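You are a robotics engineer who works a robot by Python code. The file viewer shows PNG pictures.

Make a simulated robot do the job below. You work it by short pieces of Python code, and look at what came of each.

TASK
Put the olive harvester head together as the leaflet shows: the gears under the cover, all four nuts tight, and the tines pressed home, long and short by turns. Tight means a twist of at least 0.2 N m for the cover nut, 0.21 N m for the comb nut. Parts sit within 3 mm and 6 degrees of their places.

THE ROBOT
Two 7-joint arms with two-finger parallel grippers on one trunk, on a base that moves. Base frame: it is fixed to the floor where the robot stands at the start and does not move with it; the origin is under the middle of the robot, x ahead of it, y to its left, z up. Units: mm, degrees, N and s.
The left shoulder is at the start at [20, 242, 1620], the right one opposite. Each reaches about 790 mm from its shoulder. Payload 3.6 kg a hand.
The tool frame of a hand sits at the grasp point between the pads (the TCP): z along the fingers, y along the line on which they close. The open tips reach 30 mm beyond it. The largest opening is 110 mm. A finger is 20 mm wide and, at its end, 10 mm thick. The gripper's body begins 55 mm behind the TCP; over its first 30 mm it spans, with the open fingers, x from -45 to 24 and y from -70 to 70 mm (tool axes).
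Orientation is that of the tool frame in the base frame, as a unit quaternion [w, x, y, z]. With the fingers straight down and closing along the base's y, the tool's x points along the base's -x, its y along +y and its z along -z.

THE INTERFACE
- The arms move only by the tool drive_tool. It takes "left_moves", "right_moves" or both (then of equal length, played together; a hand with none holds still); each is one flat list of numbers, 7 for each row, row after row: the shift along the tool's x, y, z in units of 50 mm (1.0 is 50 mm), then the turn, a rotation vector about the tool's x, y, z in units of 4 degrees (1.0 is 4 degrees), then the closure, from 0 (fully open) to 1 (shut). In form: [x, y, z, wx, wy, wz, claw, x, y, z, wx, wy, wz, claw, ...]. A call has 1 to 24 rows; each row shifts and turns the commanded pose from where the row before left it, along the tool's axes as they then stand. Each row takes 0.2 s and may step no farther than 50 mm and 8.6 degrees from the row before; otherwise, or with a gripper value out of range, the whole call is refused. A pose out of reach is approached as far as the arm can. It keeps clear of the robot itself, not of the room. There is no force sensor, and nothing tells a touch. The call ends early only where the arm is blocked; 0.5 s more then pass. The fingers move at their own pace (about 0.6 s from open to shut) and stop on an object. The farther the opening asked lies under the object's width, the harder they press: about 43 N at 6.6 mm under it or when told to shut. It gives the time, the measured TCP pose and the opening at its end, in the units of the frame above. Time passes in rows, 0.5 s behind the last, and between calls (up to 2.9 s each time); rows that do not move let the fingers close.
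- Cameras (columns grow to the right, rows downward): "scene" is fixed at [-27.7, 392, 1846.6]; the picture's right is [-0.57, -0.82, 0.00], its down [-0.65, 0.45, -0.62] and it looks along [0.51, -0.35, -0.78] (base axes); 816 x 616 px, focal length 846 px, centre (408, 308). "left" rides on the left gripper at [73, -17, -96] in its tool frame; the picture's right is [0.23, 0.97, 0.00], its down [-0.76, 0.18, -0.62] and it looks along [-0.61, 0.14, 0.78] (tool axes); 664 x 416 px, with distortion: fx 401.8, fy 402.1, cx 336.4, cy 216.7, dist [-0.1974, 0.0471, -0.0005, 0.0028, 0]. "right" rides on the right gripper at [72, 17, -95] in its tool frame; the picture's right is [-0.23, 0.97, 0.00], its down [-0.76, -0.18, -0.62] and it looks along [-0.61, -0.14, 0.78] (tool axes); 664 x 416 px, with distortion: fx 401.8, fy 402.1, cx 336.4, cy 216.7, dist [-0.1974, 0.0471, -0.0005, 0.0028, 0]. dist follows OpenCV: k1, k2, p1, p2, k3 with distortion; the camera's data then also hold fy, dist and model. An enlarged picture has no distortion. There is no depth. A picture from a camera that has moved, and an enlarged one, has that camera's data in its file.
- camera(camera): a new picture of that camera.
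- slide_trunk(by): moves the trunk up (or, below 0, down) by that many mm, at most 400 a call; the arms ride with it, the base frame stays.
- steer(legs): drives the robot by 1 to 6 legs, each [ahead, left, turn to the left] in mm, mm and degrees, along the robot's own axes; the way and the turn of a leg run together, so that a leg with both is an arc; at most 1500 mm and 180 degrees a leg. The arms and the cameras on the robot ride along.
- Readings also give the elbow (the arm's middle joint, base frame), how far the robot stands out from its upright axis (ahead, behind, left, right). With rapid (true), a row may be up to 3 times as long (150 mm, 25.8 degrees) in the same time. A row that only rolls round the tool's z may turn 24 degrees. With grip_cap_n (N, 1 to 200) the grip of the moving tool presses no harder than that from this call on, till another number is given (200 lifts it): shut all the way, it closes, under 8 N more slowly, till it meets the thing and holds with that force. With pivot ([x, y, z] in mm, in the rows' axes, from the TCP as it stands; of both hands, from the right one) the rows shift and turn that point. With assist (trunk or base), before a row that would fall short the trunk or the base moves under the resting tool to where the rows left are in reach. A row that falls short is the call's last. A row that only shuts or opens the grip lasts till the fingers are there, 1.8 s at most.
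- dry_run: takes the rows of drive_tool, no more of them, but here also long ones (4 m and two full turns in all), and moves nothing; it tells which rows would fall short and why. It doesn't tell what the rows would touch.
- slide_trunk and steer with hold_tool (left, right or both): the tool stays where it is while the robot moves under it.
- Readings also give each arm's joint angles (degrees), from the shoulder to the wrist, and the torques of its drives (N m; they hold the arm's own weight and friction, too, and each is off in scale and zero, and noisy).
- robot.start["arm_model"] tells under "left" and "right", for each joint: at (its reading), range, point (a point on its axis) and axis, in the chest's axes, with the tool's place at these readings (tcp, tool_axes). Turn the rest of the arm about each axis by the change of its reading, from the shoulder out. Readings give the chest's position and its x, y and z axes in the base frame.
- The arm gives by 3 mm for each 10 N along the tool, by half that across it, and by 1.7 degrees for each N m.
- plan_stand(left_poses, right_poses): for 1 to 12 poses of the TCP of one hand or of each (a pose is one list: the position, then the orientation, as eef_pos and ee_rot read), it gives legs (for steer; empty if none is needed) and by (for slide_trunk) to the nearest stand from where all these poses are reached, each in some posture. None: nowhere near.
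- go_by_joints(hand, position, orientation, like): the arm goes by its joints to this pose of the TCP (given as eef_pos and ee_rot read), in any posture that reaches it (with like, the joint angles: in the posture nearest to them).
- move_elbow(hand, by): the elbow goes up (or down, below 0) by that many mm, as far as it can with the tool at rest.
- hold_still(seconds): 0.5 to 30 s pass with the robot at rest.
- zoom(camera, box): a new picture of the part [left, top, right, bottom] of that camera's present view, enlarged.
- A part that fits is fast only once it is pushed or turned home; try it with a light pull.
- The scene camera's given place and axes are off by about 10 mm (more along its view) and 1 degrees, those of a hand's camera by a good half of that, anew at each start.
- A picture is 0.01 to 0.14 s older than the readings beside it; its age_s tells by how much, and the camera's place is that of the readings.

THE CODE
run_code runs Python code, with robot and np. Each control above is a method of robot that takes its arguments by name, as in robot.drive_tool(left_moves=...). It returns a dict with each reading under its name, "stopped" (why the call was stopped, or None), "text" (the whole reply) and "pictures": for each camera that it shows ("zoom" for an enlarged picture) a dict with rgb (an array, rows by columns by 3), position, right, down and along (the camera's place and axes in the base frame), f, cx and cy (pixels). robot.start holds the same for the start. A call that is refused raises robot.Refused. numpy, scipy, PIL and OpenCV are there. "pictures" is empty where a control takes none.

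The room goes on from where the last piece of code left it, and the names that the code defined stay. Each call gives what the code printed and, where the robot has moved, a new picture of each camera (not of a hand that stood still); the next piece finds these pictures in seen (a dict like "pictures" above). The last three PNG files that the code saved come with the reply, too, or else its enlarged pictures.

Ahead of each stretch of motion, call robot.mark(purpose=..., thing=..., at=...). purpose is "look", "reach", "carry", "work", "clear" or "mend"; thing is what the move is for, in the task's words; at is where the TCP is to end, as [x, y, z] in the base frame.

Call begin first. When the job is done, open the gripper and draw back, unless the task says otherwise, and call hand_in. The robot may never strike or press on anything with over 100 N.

Request:
begin()

```text
The code runs in /workdir/runs/start0.
t: 0.0
left_eef_pos: [345.9, 545.5, 1241.7]
left_ee_rot: [-0.008, 0.0, 1.0, -0.005]
left_grip_width: 109.9
left_joint angles: [14.6, 60.7, -16.9, 71.9, 95.3, -100.1, 22.8]
left_joint torques: [6.64, 10.69, 7.15, 1.88, 0.1, -0.24, -0.11]
left_elbow: [87.4, 511.9, 1473.2]
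right_eef_pos: [368.0, -179.9, 1161.3]
right_ee_rot: [0.004, -0.002, 1.0, -0.002]
right_grip_width: 109.8
right_joint angles: [8.9, -6.3, -9.1, 91.8, 39.3, -127.7, 54.0]
right_joint torques: [9.75, -3.97, -1.22, 6.17, -0.11, -0.03, -0.04]
right_elbow: [96.2, -200.5, 1319.4]
trunk travel left (down, up): [-733.0, 30.0]
robot x, y, heading: [-0.3, 2.8, -0.1]
stands out: [425.0, 271.0, 617.0, 331.0]
chest position: [-16.2, -29.7, 1620.6]
chest axes: [[0.9999, -0.0002, 0.0102], [0.0, 0.9998, 0.0181], [-0.0102, -0.0181, 0.9998]]
at 0 s; pictures: scene, right, left
```

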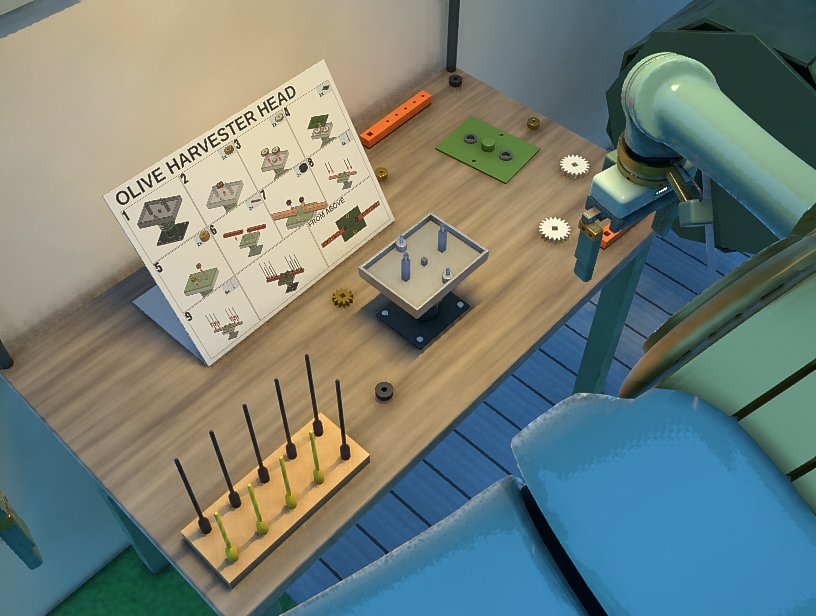

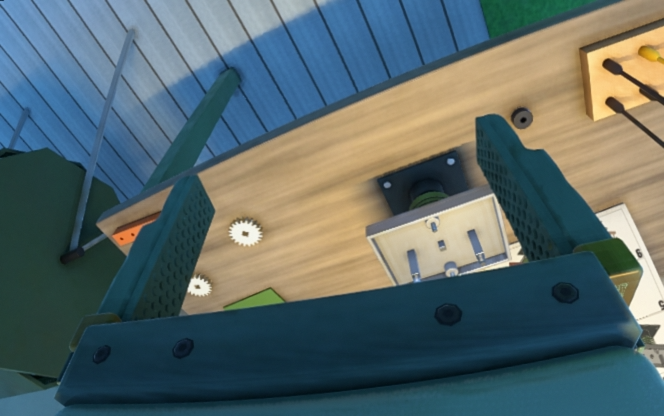

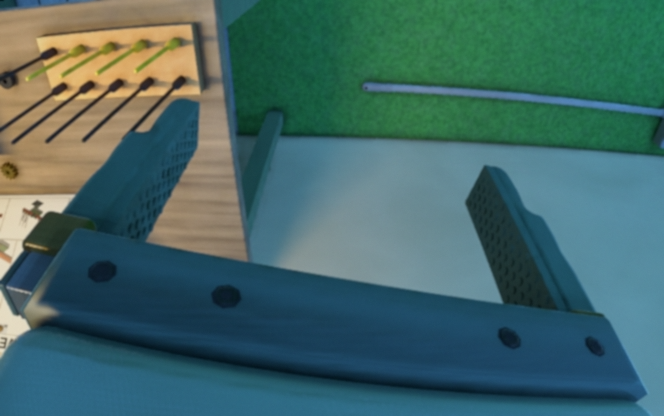

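```python
from PIL import Image
import cv2
print(robot.start.keys())
print({k:(v if k!='rgb' else v.shape) for k,v in robot.start['pictures']['scene'].items()})
print(robot.start['arm_model'])
r=robot.zoom(camera='scene',box=[95,50,405,370])
print({k:(v if k!='rgb' else v.shape) for k,v in r['pictures']['zoom'].items()})
r=robot.zoom(camera='scene',box=[115,140,265,260])
r=robot.zoom(camera='scene',box=[230,70,380,190])
```

```text
dict_keys(['stopped', 'text', 't', 'left_eef_pos', 'left_ee_rot', 'left_grip_width', 'left_joint angles', 'left_joint torques', 'left_elbow', 'right_eef_pos', 'right_ee_rot', 'right_grip_width', 'right_joint angles', 'right_joint torques', 'right_elbow', 'trunk travel left (down, up)', 'robot x, y, heading', 'stands out', 'chest position', 'chest axes', 'pictures', 'arm_model'])
{'position': array([ -27.7,  392. , 1846.6]), 'right': array([-0.5687, -0.8225,  0.    ]), 'down': array([-0.645 ,  0.4459, -0.6206]), 'along': array([ 0.5105, -0.3529, -0.7841]), 'f': 846.2, 'cx': 408.0, 'cy': 308.0, 'age_s': 0.037, 'rgb': (616, 816, 3)}
{'left': {'at': [14.64, 60.73, -16.89, 71.93, 95.3, -100.06, 22.77], 'range': [[-66.0, 170.0], [-23.0, 147.0], [-147.0, 147.0], [2.0, 144.0], [-164.0, 164.0], [-164.0, 164.0], [-172.0, 172.0]], 'point': [[36.7, 203.0, -5.5], [36.7, 271.0, -6.7], [47.8, 351.8, -52.6], [102.6, 536.3, -159.9], [187.0, 573.8, -188.4], [378.5, 599.8, -220.2], [376.4, 597.1, -275.1]], 'axis': [[0.0002, -0.9998, 0.0181], [0.9701, 0.0046, 0.2427], [-0.1185, -0.8636, 0.49], [-0.0792, -0.4837, -0.8717], [-0.9777, -0.1328, 0.1625], [-0.3151, -0.7736, 0.5497], [0.0376, 0.0475, 0.9982]], 'slides': [False, False, False, False, False, False, False], 'tcp': [371.4, 590.7, -409.8], 'tool_axes': [[-0.9993, 0.0006, 0.0376], [-0.0011, 0.9989, -0.0475],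 [-0.0376, -0.0475, -0.9982]]}, 'right': {'at': [8.92, -6.29, -9.06, 91.8, 39.32, -127.66, 53.97], 'range': [[-66.0, 170.0], [-23.0, 147.0], [-147.0, 147.0], [2.0, 144.0], [-164.0, 164.0], [-164.0, 164.0], [-172.0, 172.0]], 'point': [[36.8, -144.3, 0.8], [36.8, -212.3, 2.1], [50.3, -203.8, -90.2], [110.1, -179.1, -300.8], [204.6, -161.8, -312.0], [394.5, -131.1, -275.2], [393.7, -133.4, -330.2]], 'axis': [[0.0002, -0.9998, 0.0181], [-0.9895, -0.0028, -0.1447], [0.1439, 0.0918, -0.9853], [0.1717, -0.9829, -0.0665], [0.9696, 0.1566, 0.188], [0.6957, -0.527, -0.4882], [-0.0139, -0.042, -0.999]], 'slides': [False, False, False, False, False, False, False], 'tcp': [391.8, -139.1, -465.0], 'tool_axes': [[-0.9999, -0.0041, 0.0141], [-0.0047, 0.9991, -0.0419], [-0.0139, -0.042, -0.999]]}}
{'position': array([ -27.7,  392. , 1846.6]), 'right': array([-0.5687, -0.8225,  0.    ]), 'down': array([-0.645 ,  0.4459, -0.6206]), 'along': array([ 0.5105, -0.3529, -0.7841]), 'f': 1629.0, 'cx': 712.2, 'cy': 496.6, 'age_s': 0.037, 'rgb': (616, 816, 3)}
at 0 s; pictures: 002_zoom.png, 003_zoom.png, 004_zoom.png
```

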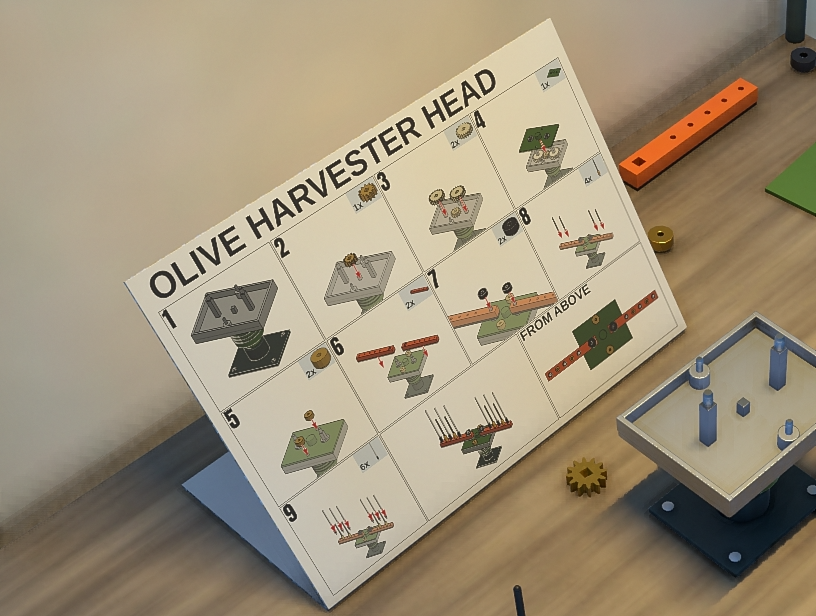

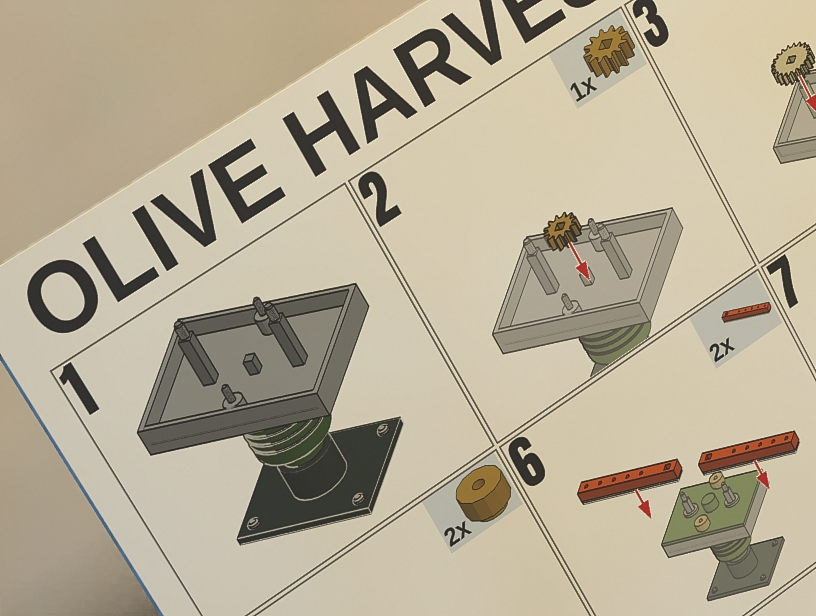

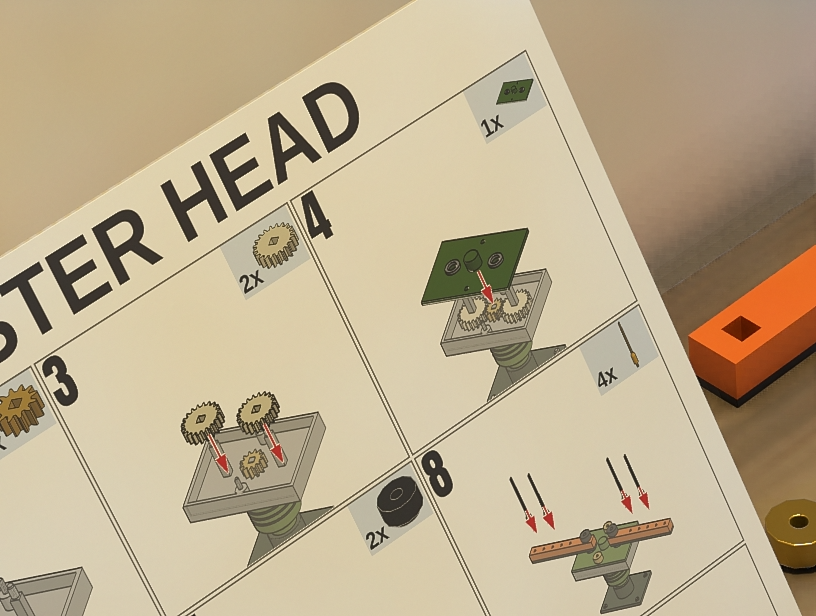

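```python
r=robot.zoom(camera='scene',box=[160,240,300,350])
r=robot.zoom(camera='scene',box=[260,150,400,260])
r=robot.zoom(camera='scene',box=[215,190,345,310])
```

```text
at 0 s; pictures: 005_zoom.png, 006_zoom.png, 007_zoom.png
```

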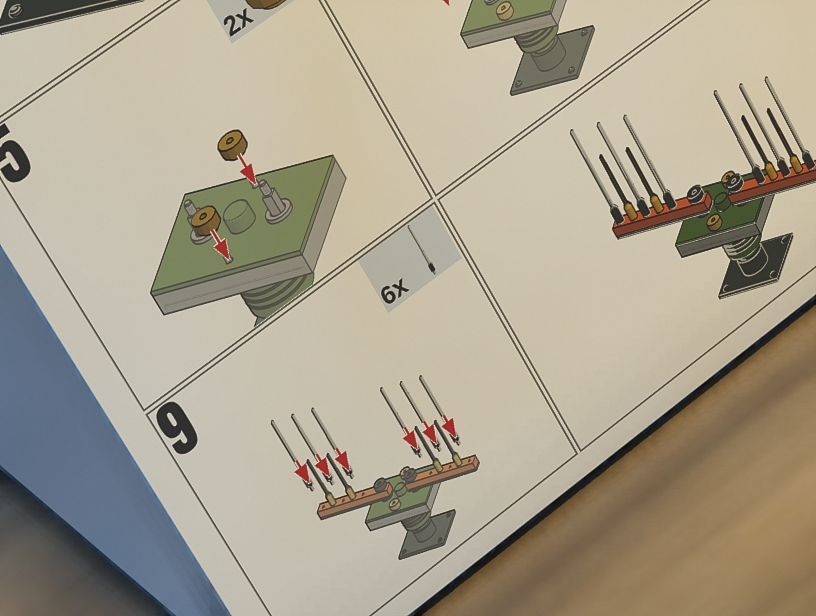

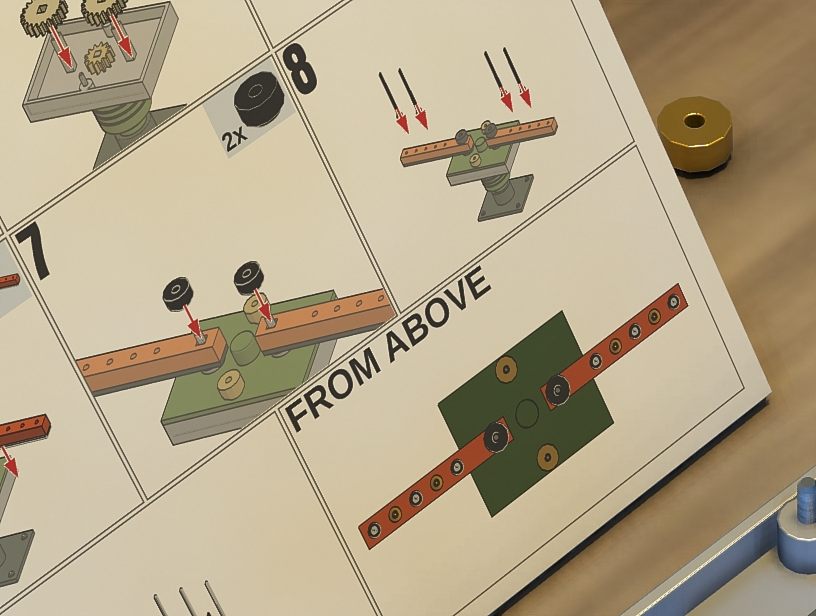

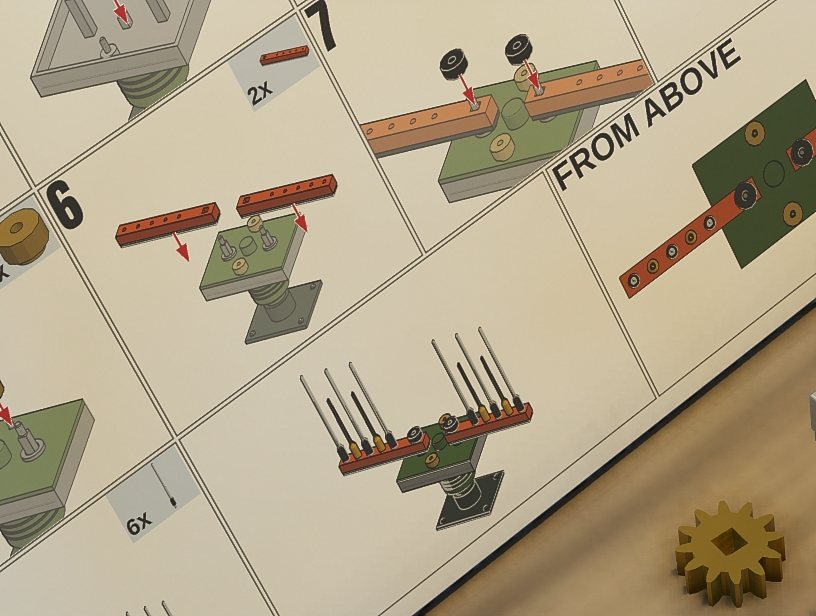

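```python
Z={}
for k,b in dict(house=[340,200,510,360],cover=[420,60,600,200],tines=[160,345,420,600]).items():
    Z[k]=robot.zoom(camera='scene',box=b)['pictures']['zoom']
```

```text
at 0 s; pictures: 008_zoom.png, 009_zoom.png, 010_zoom.png
```

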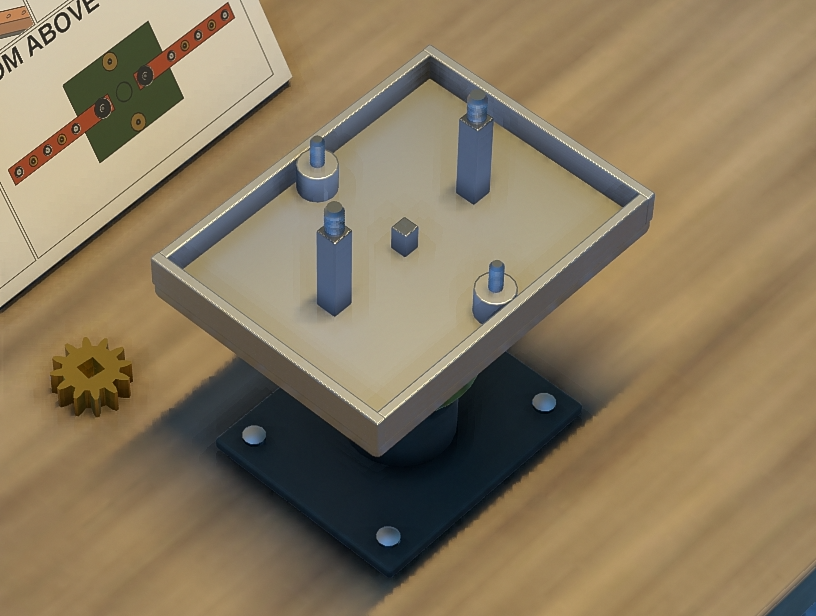

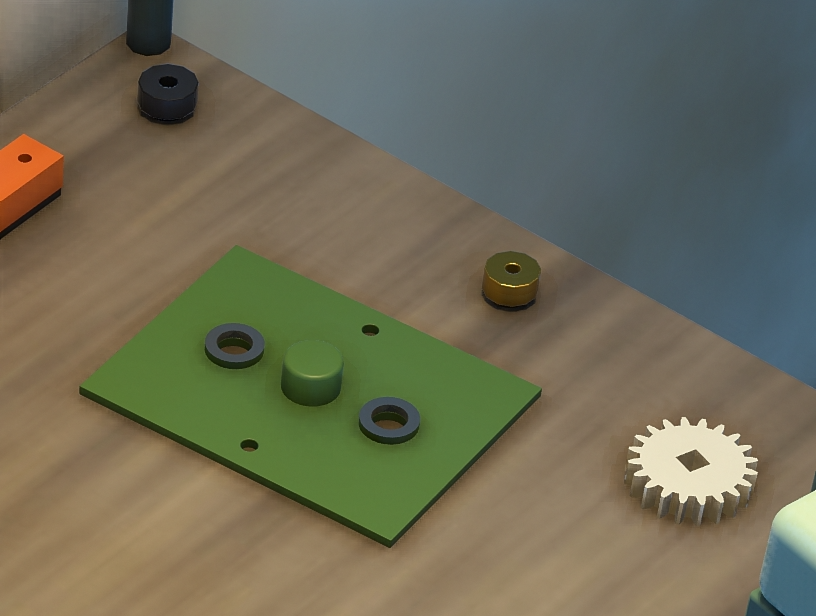

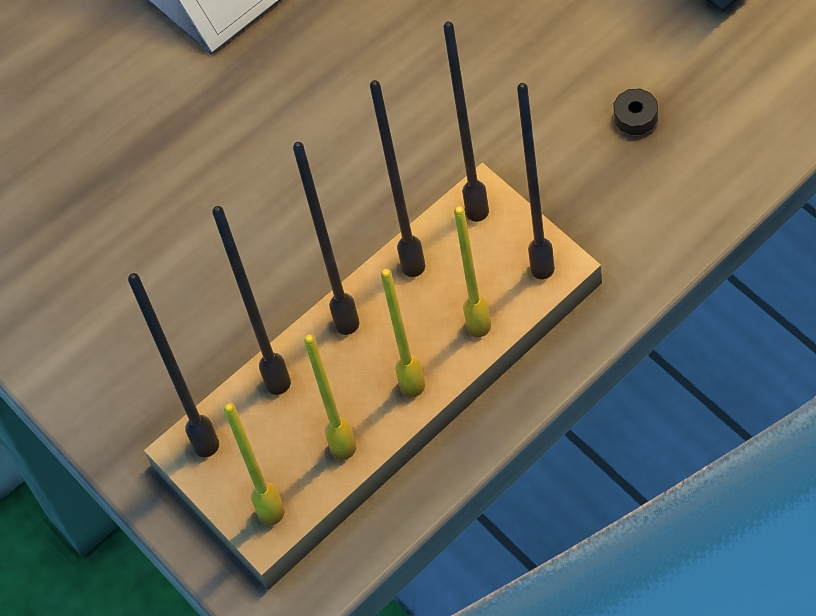

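```python
for k,b in dict(comb1=[345,70,465,190],gears=[520,140,670,270]).items():
    Z[k]=robot.zoom(camera='scene',box=b)['pictures']['zoom']
Z['r_house']=robot.zoom(camera='right',box=[350,90,550,300])['pictures']['zoom']
print({k:(v if k!='rgb' else v.shape) for k,v in Z['r_house'].items()})
print({k:(v if k!='rgb' else v.shape) for k,v in robot.start['pictures']['right'].items()})
print({k:(v if k!='rgb' else v.shape) for k,v in robot.start['pictures']['left'].items()})
```

```text
{'position': array([ 295.6, -163.5, 1254.1]), 'right': array([ 0.2214,  0.9751, -0.0054]), 'down': array([ 0.7589, -0.1688,  0.629 ]), 'along': array([ 0.6124, -0.1433, -0.7774]), 'f': 738.8, 'cx': 107.6, 'cy': 251.4, 'age_s': 0.05, 'rgb': (415, 664, 3)}
{'position': array([ 295.6, -163.5, 1254.1]), 'right': array([ 0.2214,  0.9751, -0.0054]), 'down': array([ 0.7589, -0.1688,  0.629 ]), 'along': array([ 0.6124, -0.1433, -0.7774]), 'f': 401.8, 'cx': 336.4, 'cy': 216.7, 'fy': 402.1, 'dist': array([-0.1974,  0.0471, -0.0005,  0.0028,  0.    ]), 'model': 'radial', 'age_s': 0.05, 'rgb': (416, 664, 3)}
{'position': array([ 274.1,  529.8, 1339.9]), 'right': array([-0.227 ,  0.9738, -0.007 ]), 'down': array([0.7723, 0.1844, 0.6079]), 'along': array([ 0.5933,  0.1327, -0.7939]), 'f': 401.8, 'cx': 336.4, 'cy': 216.7, 'fy': 402.1, 'dist': array([-0.1974,  0.0471, -0.0005,  0.0028,  0.    ]), 'model': 'radial', 'age_s': 0.044, 'rgb': (416, 664, 3)}
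at 0 s; pictures: 011_zoom.png, 012_zoom.png, 013_zoom.png
```

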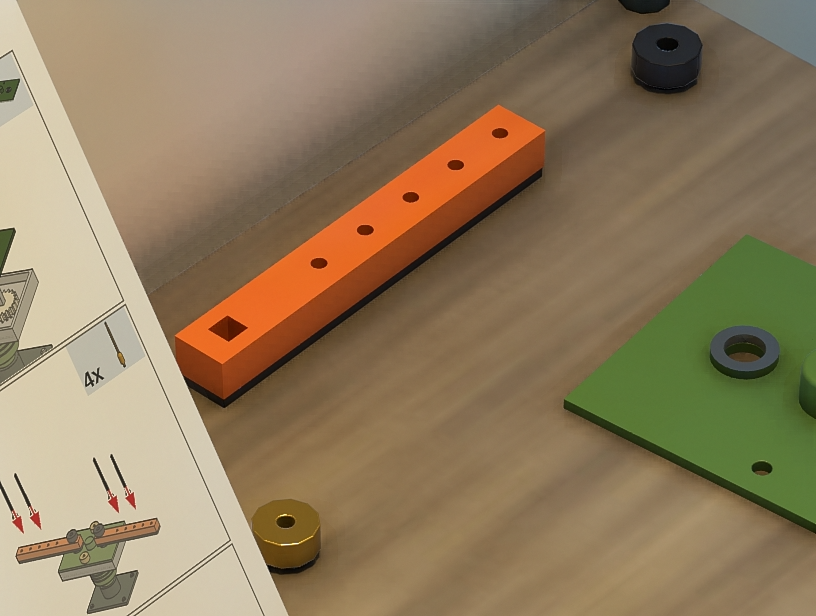

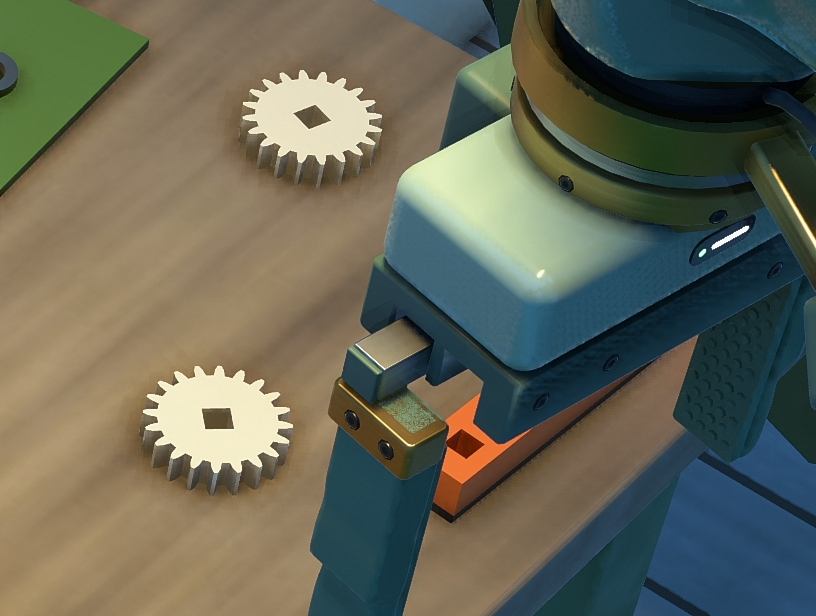

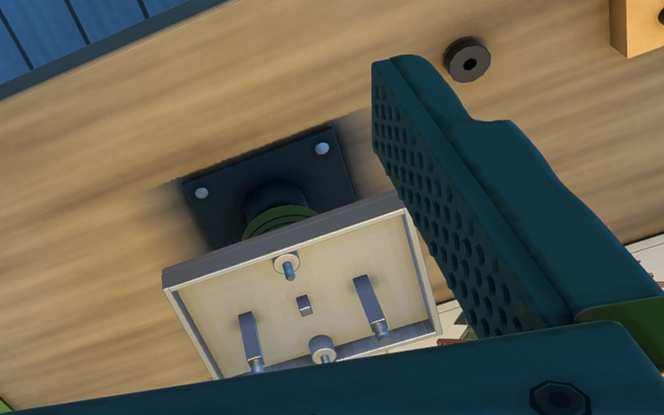

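```python
from scipy.spatial.transform import Rotation as Rot
from scipy.optimize import least_squares
np.set_printoptions(precision=2,suppress=True,linewidth=150)
def camR(p): 
    M=np.array([p['right'],p['down'],p['along']]).T
    u,s,vt=np.linalg.svd(M); return u@vt
def ray(p,uv):
    uv=np.array(uv,float)
    if p.get('dist') is not None:
        K=np.array([[p['f'],0,p['cx']],[0,p.get('fy',p['f']),p['cy']],[0,0,1]])
        n=cv2.undistortPointsIter(uv.reshape(1,1,2),K,np.array(p['dist']),None,None,(3,100,1e-9)).ravel()
    else: n=(uv-[p['cx'],p['cy']])/p['f']
    d=camR(p)@np.array([n[0],n[1],1.]); return np.array(p['position'],float),d/np.linalg.norm(d)
def onz(p,uv,z):
    o,d=ray(p,uv); return o+d*(z-o[2])/d[2]
def proj(p,X):
    X=np.atleast_2d(np.array(X,float)); c=(X-p['position'])@camR(p); n=c[:,:2]/c[:,2:]
    if p.get('dist') is not None:
        k1,k2,p1,p2,k3=p['dist']; x,y=n.T; r2=x*x+y*y; g=1+k1*r2+k2*r2**2+k3*r2**3
        n=np.c_[x*g+2*p1*x*y+p2*(r2+2*x*x), y*g+p1*(r2+2*y*y)+2*p2*x*y]
    return np.squeeze(n*[p['f'],p.get('fy',p['f'])]+[p['cx'],p['cy']])
def tri(*obs):
    A=np.zeros((3,3));b=np.zeros(3);L=[]
    for p,uv in obs:
        o,d=ray(p,uv);M=np.eye(3)-np.outer(d,d);A+=M;b+=M@o;L.append((o,M))
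    X=np.linalg.solve(A,b); return X,np.array([np.linalg.norm(M@(X-o)) for o,M in L])
S0=robot.start['pictures']
print(tri((Z['house'],(388,536)),(Z['r_house'],(322,148))))
print(tri((Z['house'],(543,402)),(Z['r_house'],(201,193))))
print('nut',tri((Z['tines'],(635,106)),(Z['r_house'],(469,64))))
print('stud',tri((Z['house'],(497,265)),(Z['r_house'],(290,277))))
print('motor',tri((Z['house'],(404,226)),(Z['r_house'],(306,312))))
print('gearA',tri((Z['gears'],(217,418)),(S0['right'],(245,232))))
print('gearB',tri((Z['gears'],(313,117)),(S0['right'],(198,286))))
print('pinion',tri((Z['house'],(91,368)),(S0['left'],(9,170))))
print('nut',tri((Z['tines'],(635,106)),(S0['left'],(7,80))))
Z['r_gear']=robot.zoom(camera='right',box=[90,180,290,320])['pictures']['zoom']
Z['l_tine']=robot.zoom(camera='left',box=[0,10,260,190])['pictures']['zoom']
Z['r_tine']=robot.zoom(camera='right',box=[500,10,664,140])['pictures']['zoom']
```

```text
(array([612.29, -72.42, 770.39]), array([1.32, 1.32]))
(array([ 632.99, -167.18,  770.08]), array([1.65, 1.65]))
nut (array([563.25,  27.78, 776.38]), array([0.81, 0.81]))
stud (array([ 611.61, -121.41,  907.66]), array([1.02, 1.02]))
motor (array([ 658.36, -111.35,  893.32]), array([1.05, 1.05]))
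gearA (array([ 669.4 , -400.53,  777.46]), array([0.53, 0.53]))
gearB (array([ 760.25, -525.29,  792.79]), array([0.39, 0.39]))
pinion (array([749.99, -20.23, 765.37]), array([7.31, 7.31]))
nut (array([556.9 ,  28.45, 772.46]), array([6.68, 6.68]))
at 0 s; pictures: 014_zoom.png, 015_zoom.png, 016_zoom.png
```

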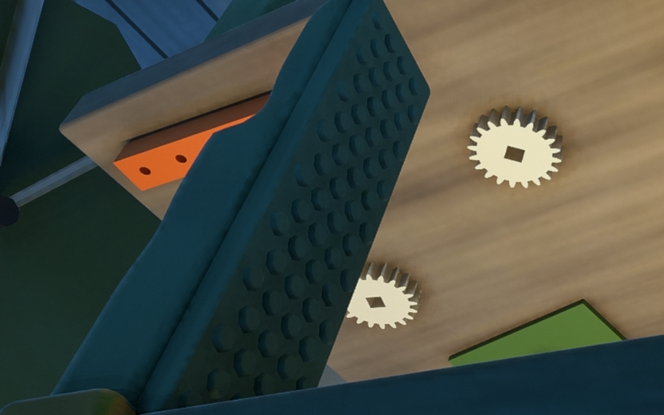

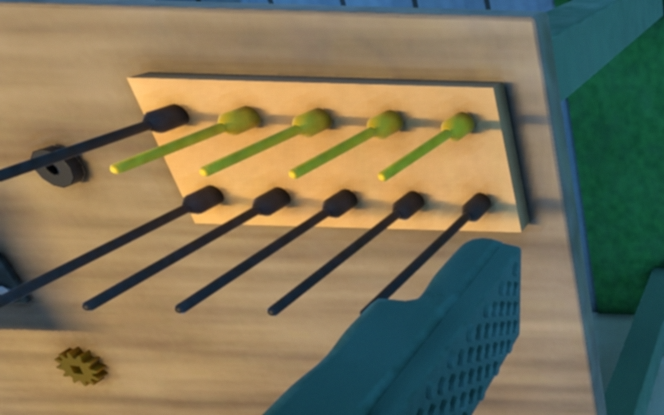

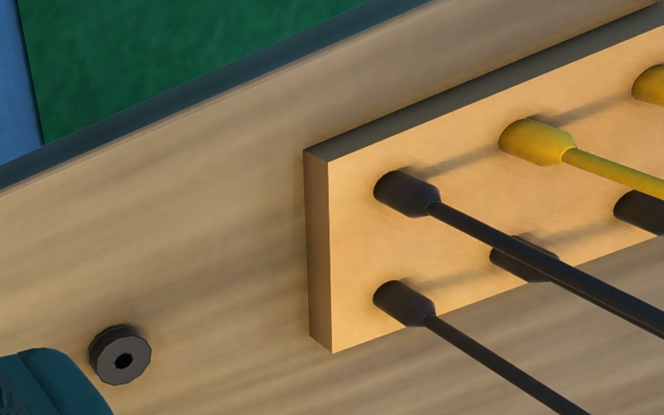

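```python
s=S0['scene']
pts=dict(pinion=(Z['house'],(91,368),776),gearA=(Z['gears'],(217,418),777),gearB=(Z['gears'],(313,117),777),
 coverknob=(Z['cover'],(313,358),788),cov1=(Z['cover'],(237,246),768),cov2=(Z['cover'],(541,390),768),cov3=(Z['cover'],(391,541),768),cov4=(Z['cover'],(80,389),768),
 covring1=(Z['cover'],(235,342),773),covring2=(Z['cover'],(389,415),773),covh1=(Z['cover'],(370,329),768),covh2=(Z['cover'],(249,444),768),
 brass1=(Z['comb1'],(286,521),779),brass2=(Z['cover'],(512,268),779),black1=(Z['tines'],(635,106),779),black2=(Z['cover'],(168,81),779),
 comb1sq=(Z['comb1'],(228,328),785),comb1h1=(Z['comb1'],(319,263),785),comb1h5=(Z['comb1'],(500,133),785),comb2sq=(Z['gears'],(464,443),785),comb2h5=(Z['r_gear'],(145,171),785),
 hc1=(Z['house'],(430,46),902),hc2=(Z['house'],(654,194),902),hc3=(Z['house'],(380,423),902),hc4=(Z['house'],(152,259),902),
 rack1=(Z['tines'],(482,163),785),rack2=(Z['tines'],(601,266),785),rack3=(Z['tines'],(264,574),785),rack4=(Z['tines'],(145,451),785),
 leaf1=(s,(208,365),765),leaf2=(s,(395,220),765),leaf3=(s,(132,301),765),tab1=(s,(455,68),765),tab2=(s,(0,372),765),tab3=(s,(240,612),765),tab4=(s,(655,235),765),tab5=(S0['right'],(97,222),765))
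for k,(p,uv,z) in pts.items(): print(k,onz(p,uv,z))
for uv in [(104,194),(325,60)]: print([onz(s,uv,z) for z in (950,1000,1050)])
```

```text
pinion [751.22 -16.82 776.  ]
gearA [ 669.13 -400.42  777.  ]
gearB [ 771.76 -538.53  777.  ]
coverknob [ 905.42 -437.87  788.  ]
cov1 [1002.64 -472.43  768.  ]
cov2 [ 850.2  -522.02  768.  ]
cov3 [ 813.23 -409.01  768.  ]
cov4 [ 964.55 -357.77  768.  ]
covring1 [ 946.39 -428.1   773.  ]
covring2 [ 870.91 -453.65  773.  ]
covh1 [ 924.   -486.14  768.  ]
covh2 [ 894.73 -396.65  768.  ]
brass1 [ 959.52 -230.51  779.  ]
brass2 [ 910.75 -554.67  779.  ]
black1 [560.88  28.82 779.  ]
black2 [1105.51 -509.66  779.  ]
comb1sq [1053.83 -267.29  785.  ]
comb1h1 [1065.64 -315.96  785.  ]
comb1h5 [1090.53 -417.3   785.  ]
comb2sq [ 603.42 -460.01  785.  ]
comb2h5 [ 633.31 -615.96  785.  ]
hc1 [ 724.67 -171.32  902.  ]
hc2 [ 608.99 -196.13  902.  ]
hc3 [576.63 -42.59 902.  ]
hc4 [692.16 -16.61 902.  ]
rack1 [576.12 129.39 785.  ]
rack2 [476.88 108.35 785.  ]
rack3 [425.31 353.71 785.  ]
rack4 [523.67 375.77 785.  ]
leaf1 [759.94 223.75 765.  ]
leaf2 [ 853.56 -189.19  765.  ]
leaf3 [946.05 269.36 765.  ]
tab1 [1149.46 -541.94  765.  ]
tab2 [930.06 492.73 765.  ]
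tab3 [392.96 360.4  765.  ]
tab4 [ 564.68 -542.9   765.  ]
tab5 [ 602.62 -660.62  765.  ]
[array([998.39, 241.61, 950.  ]), array([ 941.17,  250.  , 1000.  ]), array([ 883.95,  258.39, 1050.  ])]
[array([1096.77, -207.89,  950.  ]), array([1034.06, -174.43, 1000.  ]), array([ 971.36, -140.98, 1050.  ])]
at 0 s; pictures: none, as the robot has not moved
```

```python
def Rdown(yaw):  # fingers down; yaw=0: tool x = -X, y=+Y
    return Rot.from_euler('z',yaw,degrees=True).as_matrix()@np.diag([-1.,1,-1])
def quat(R):
    q=Rot.from_matrix(R).as_quat(); return [q[3],q[0],q[1],q[2]]
def Rq(q): return Rot.from_quat([q[1],q[2],q[3],q[0]]).as_matrix()
def P(p,R): return [float(x) for x in list(p)+quat(R)]
T=12.5
H=[651,-107,930]
def ps(l=None,r=None):
    kw={}
    if l: kw['left_poses']=l
    if r: kw['right_poses']=r
    try:
        o=robot.plan_stand(**kw); print(o['text'])
    except Exception as e: print('ERR',e)
ps(r=[P(H,Rdown(T))])
ps(r=[P(H,Rdown(T)),P([669,-400,795],Rdown(T)),P([772,-538,795],Rdown(T)),P([905,-438,800],Rdown(T))])
ps(r=[P(H,Rdown(T)),P([1105,-510,795],Rdown(T))])
ps(r=[P(H,Rdown(T)),P([1105,-510,795],Rdown(T)),P([1070,-330,795],Rdown(T+90)),P([960,-230,795],Rdown(T+90)),P([618,-530,795],Rdown(T+90))],l=[P(H,Rdown(T)),P([751,-17,795],Rdown(T)),P([470,330,820],Rdown(T))])
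ps(l=[P(H,Rdown(T)),P([751,-17,795],Rdown(T)),P([470,330,820],Rdown(T))])
```

```text
legs: [[150.0, 0.0, 0.0]]
by: -400.0
legs: [[375.0, -225.0, 0.0]]
by: -500.0
legs: [[375.0, -375.0, 0.0], [0.0, 0.0, 60.0]]
by: -500.0
legs: None
by: None
legs: [[225.0, -75.0, 0.0]]
by: -500.0
at 0 s; pictures: scene
```

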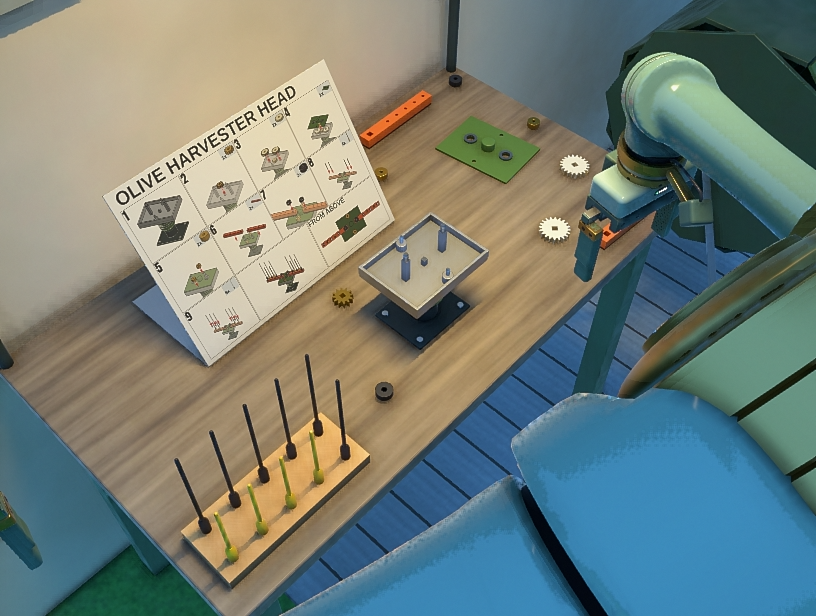

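```python
def ps(l=None,r=None):
    kw={}
    if l: kw['left_poses']=l
    if r: kw['right_poses']=r
    try:
        o=robot.plan_stand(**kw); return o['legs'],o['by']
    except Exception as e: return 'ERR',e
for x in (900,1000,1100,1200,1300,1400):
    print(x,[ps(r=[P([x,-240,z],Rdown(0))]) for z in (800,1000,1200)])
for z in (200,400,600): print(z,ps(r=[P([400,-240,z],Rdown(0))]))
print(robot.dry_run(right_moves=[-6,0,7,0,0,0,0])['text'])
print(robot.dry_run(right_moves=[-10,0,7,0,0,0,0])['text'])
```

```text
900 [([[225.0, 0.0, 0.0], [0.0, 0.0, 15.0]], -600.0), ([[300.0, 0.0, 0.0], [0.0, 0.0, 15.0]], -400.0), ([[300.0, -75.0, 0.0], [0.0, 0.0, 30.0]], -100.0)]
1000 [([[375.0, -150.0, 0.0], [0.0, 0.0, 30.0]], -500.0), ([[375.0, -150.0, 0.0], [0.0, 0.0, 15.0]], -500.0), ([[300.0, -75.0, 0.0], [0.0, 0.0, 60.0]], -200.0)]
1100 [([[375.0, -150.0, 0.0], [0.0, 0.0, 60.0]], -500.0), ([[375.0, -150.0, 0.0], [0.0, 0.0, 60.0]], -500.0), ([[375.0, -225.0, 0.0], [0.0, 0.0, 90.0]], -200.0)]
1200 [(None, None), ([[375.0, -225.0, 0.0], [0.0, 0.0, 60.0]], -500.0), (None, None)]
1300 [(None, None), (None, None), (None, None)]
1400 [(None, None), (None, None), (None, None)]
200 ([[150.0, 0.0, 0.0]], -700.0)
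400 ([], -700.0)
600 ([], -500.0)
right hand would fall short: row 1 (row 1: the arm is stretched; short by 300.0 mm and 0.0 degrees; the last pose is in reach with the trunk moved by -600.0 mm; with assist the robot looks for a place from which the rows are in reach)
right hand would fall short: row 1 (row 1: the arm is stretched; short by 451.0 mm and 0.0 degrees; no clear posture reaches the last pose from here; it does with the base 450.0 mm ahead and 0.0 to the left and the trunk moved by -300.0; with assist the robot looks for a place from which the rows are in reach)
at 0 s; pictures: scene
```

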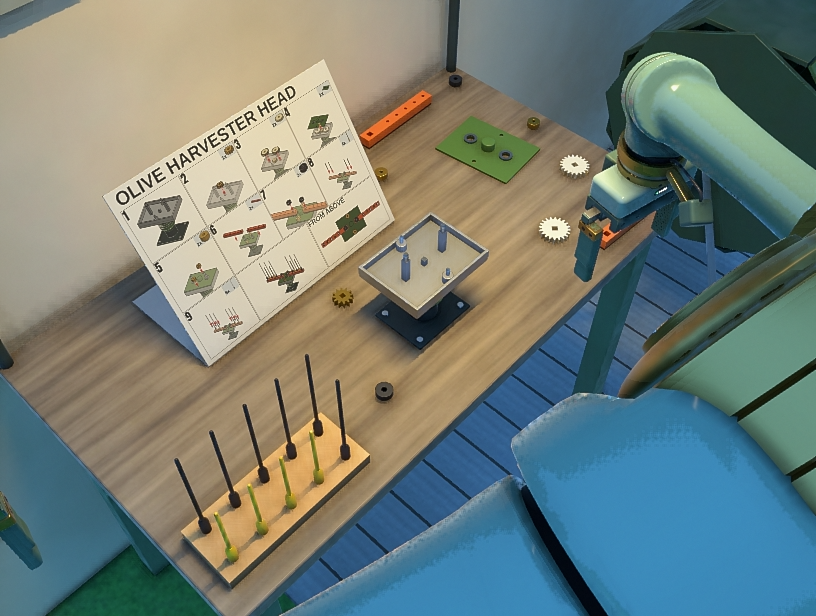

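```python
for p in ([-1300,-240,1000],[-1600,-240,1000],[0,-1500,1000],[0,1500,1000],[-2200,0,1000]): print(p,ps(r=[P(p,Rdown(0))]))
AM=robot.start['arm_model']
def fk(hand,q,full=False):
    m=AM[hand]; R=np.eye(3); t=np.zeros(3); pts=[];axs=[]
    for i in range(7):
        a=np.array(m['axis'][i]);a=a/np.linalg.norm(a); p=np.array(m['point'][i])
        pts.append(R@p+t); axs.append(R@a)
        Ri=Rot.from_rotvec(a*np.radians(q[i]-m['at'][i])).as_matrix()
        t=R@(p-Ri@p)+t; R=R@Ri
    X=R@np.array(m['tcp'])+t; Rt=R@np.array(m['tool_axes']).T
    return (X,Rt,np.array(pts),np.array(axs)) if full else (X,Rt)
st=robot.start
C=np.array(st['chest position']);CA=np.array(st['chest axes']).T
for h in ('left','right'):
    X,Rt,pts,axs=fk(h,st[h+'_joint angles'],True); print(C+CA@X,st[h+'_eef_pos']); print((C+pts@CA.T)); print(np.linalg.norm(np.diff(pts,axis=0),axis=1))
```

```text
[-1300, -240, 1000] ([[-900.0, 0.0, 0.0]], -200.0)
[-1600, -240, 1000] ([[-1200.0, 0.0, 0.0]], -300.0)
[0, -1500, 1000] ([[0.0, -825.0, 0.0]], -300.0)
[0, 1500, 1000] ([[-75.0, 1125.0, 0.0], [0.0, 0.0, 60.0]], -400.0)
[-2200, 0, 1000] (None, None)
[ 358.88  568.14 1224.85] [345.9, 545.5, 1241.7]
[[  20.55  173.35 1619.15]
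 [  20.56  241.36 1619.18]
 [  32.11  322.95 1574.82]
 [  87.95  509.28 1471.3 ]
 [ 172.6   547.28 1444.23]
 [ 364.36  573.85 1414.64]
 [ 362.73  572.13 1359.69]]
[ 68.01  93.59 220.36  96.65 195.86  55.01]
[ 380.06 -160.31 1157.08] [368.0, -179.9, 1161.3]
[[  20.59 -173.99 1619.16]
 [  20.57 -242.   1619.23]
 [  34.98 -231.82 1527.24]
 [  96.85 -203.27 1317.72]
 [ 191.44 -185.72 1307.78]
 [ 380.93 -155.6  1347.01]
 [ 380.66 -156.94 1291.98]]
[ 68.01  93.67 220.31  96.72 195.85  55.05]
at 0 s; pictures: scene
```

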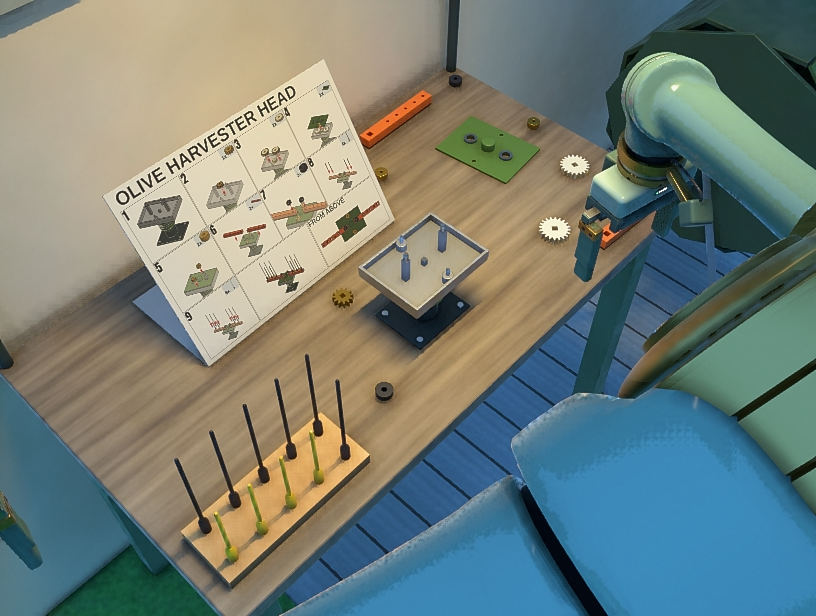

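```python
from PIL import ImageDraw
def show(p,pts=None,name='a.png',box=None,scale=1,lines=None,col=(255,0,0),r=3):
    im=Image.fromarray(p['rgb']); ox=oy=0
    if box: im=im.crop(box); ox,oy=box[:2]
    if scale!=1: im=im.resize((int(im.width*scale),int(im.height*scale)),Image.BICUBIC)
    d=ImageDraw.Draw(im)
    f=lambda uv:((uv[0]-ox+.5)*scale-.5,(uv[1]-oy+.5)*scale-.5)
    if pts is not None:
        for uv in np.atleast_2d(proj(p,pts)):
            x,y=f(uv); d.line([x-r,y,x+r,y],fill=col); d.line([x,y-r,x,y+r],fill=col)
    if lines:
        for L in lines: d.line([f(uv) for uv in np.atleast_2d(proj(p,L))],fill=col)
    im.save(name)
def fingers(pos,R,w):
    L=[]
    for sgn in (1,-1):
        L.append(np.array([[10,sgn*w/2,30],[-10,sgn*w/2,30],[-10,sgn*(w/2+10),30],[10,sgn*(w/2+10),30],[10,sgn*w/2,30],[10,sgn*w/2,-30],[-10,sgn*w/2,-30],[-10,sgn*w/2,30]])@R.T+pos)
    return L
Z['rg']=robot.zoom(camera='scene',box=[550,130,750,290])['pictures']['zoom']
show(Z['rg'],lines=fingers(np.array(st['right_eef_pos']),Rq(st['right_ee_rot']),109.8),name='a.png')
show(S0['right'],lines=fingers(np.array(st['right_eef_pos']),Rq(st['right_ee_rot']),109.8),name='b.png',scale=1.5)
show(S0['left'],lines=fingers(np.array(st['left_eef_pos']),Rq(st['left_ee_rot']),109.8),name='c.png',scale=1.5)
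```

```text
at 0 s; pictures: a.png, b.png, c.png
```

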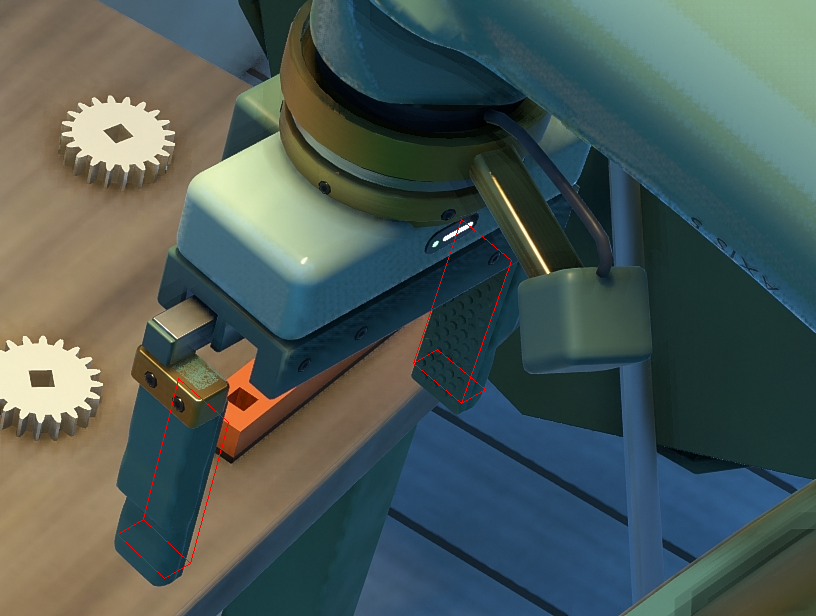

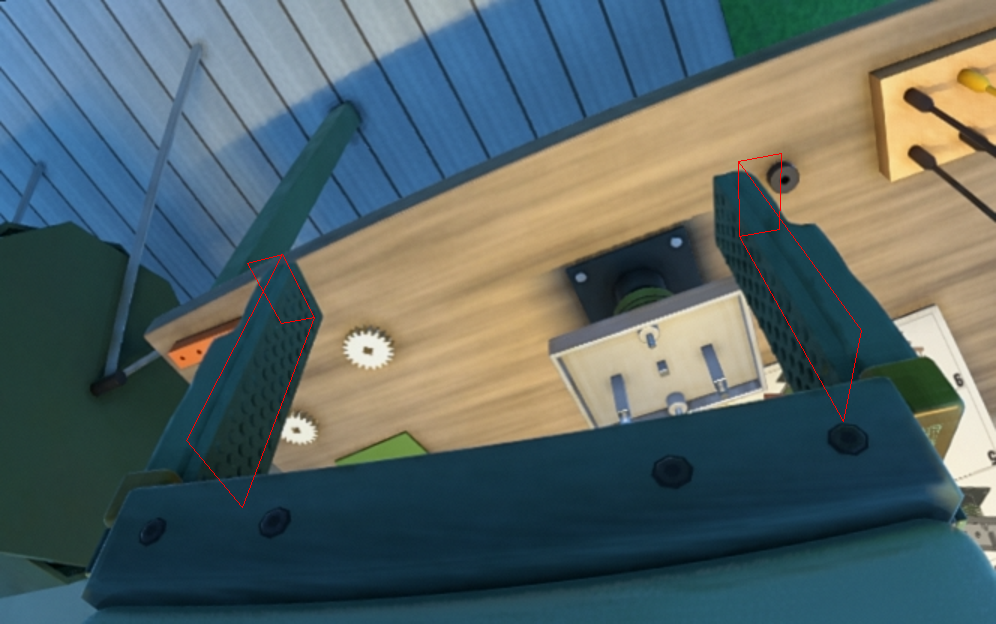

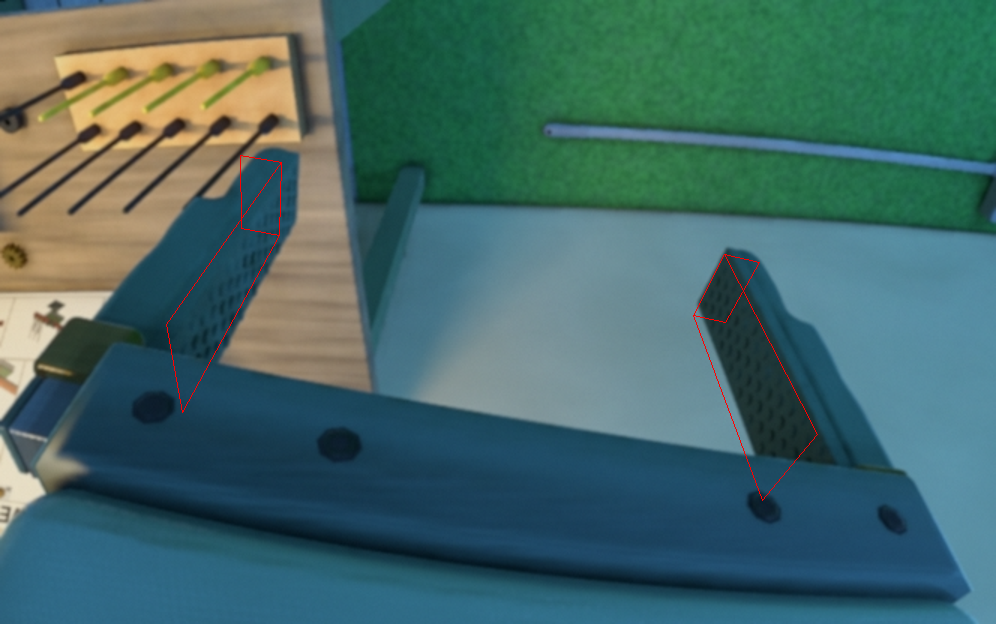

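```python
def z6(c,cam='scene',k=6):
    W,Hh=(816,616) if cam=='scene' else (664,416)
    w,h=W/k,Hh/k
    l=min(max(c[0]-w/2,0),W-w); t=min(max(c[1]-h/2,0),Hh-h)
    return robot.zoom(camera=cam,box=[float(l),float(t),float(l+w),float(t+h)])['pictures']['zoom']
for k,c in dict(h6=(424,262),pin6=(350,290),cov6=(488,148),gears6=(562,196),comb6=(400,132),blk2=(470,90),blk1=(384,372),t1=(300,400),t2=(300,470),t3=(215,470),t4=(225,540),base6=(424,320)).items():
    Z[k]=z6(c)
import pickle
def save(): pickle.dump(Z,open('Z.pkl','wb'))
save()
for n,k in zip('abc',('h6','pin6','gears6')): show(Z[k],name=n+'.png',scale=1.5)
```

```text
at 0 s; pictures: a.png, b.png, c.png
```

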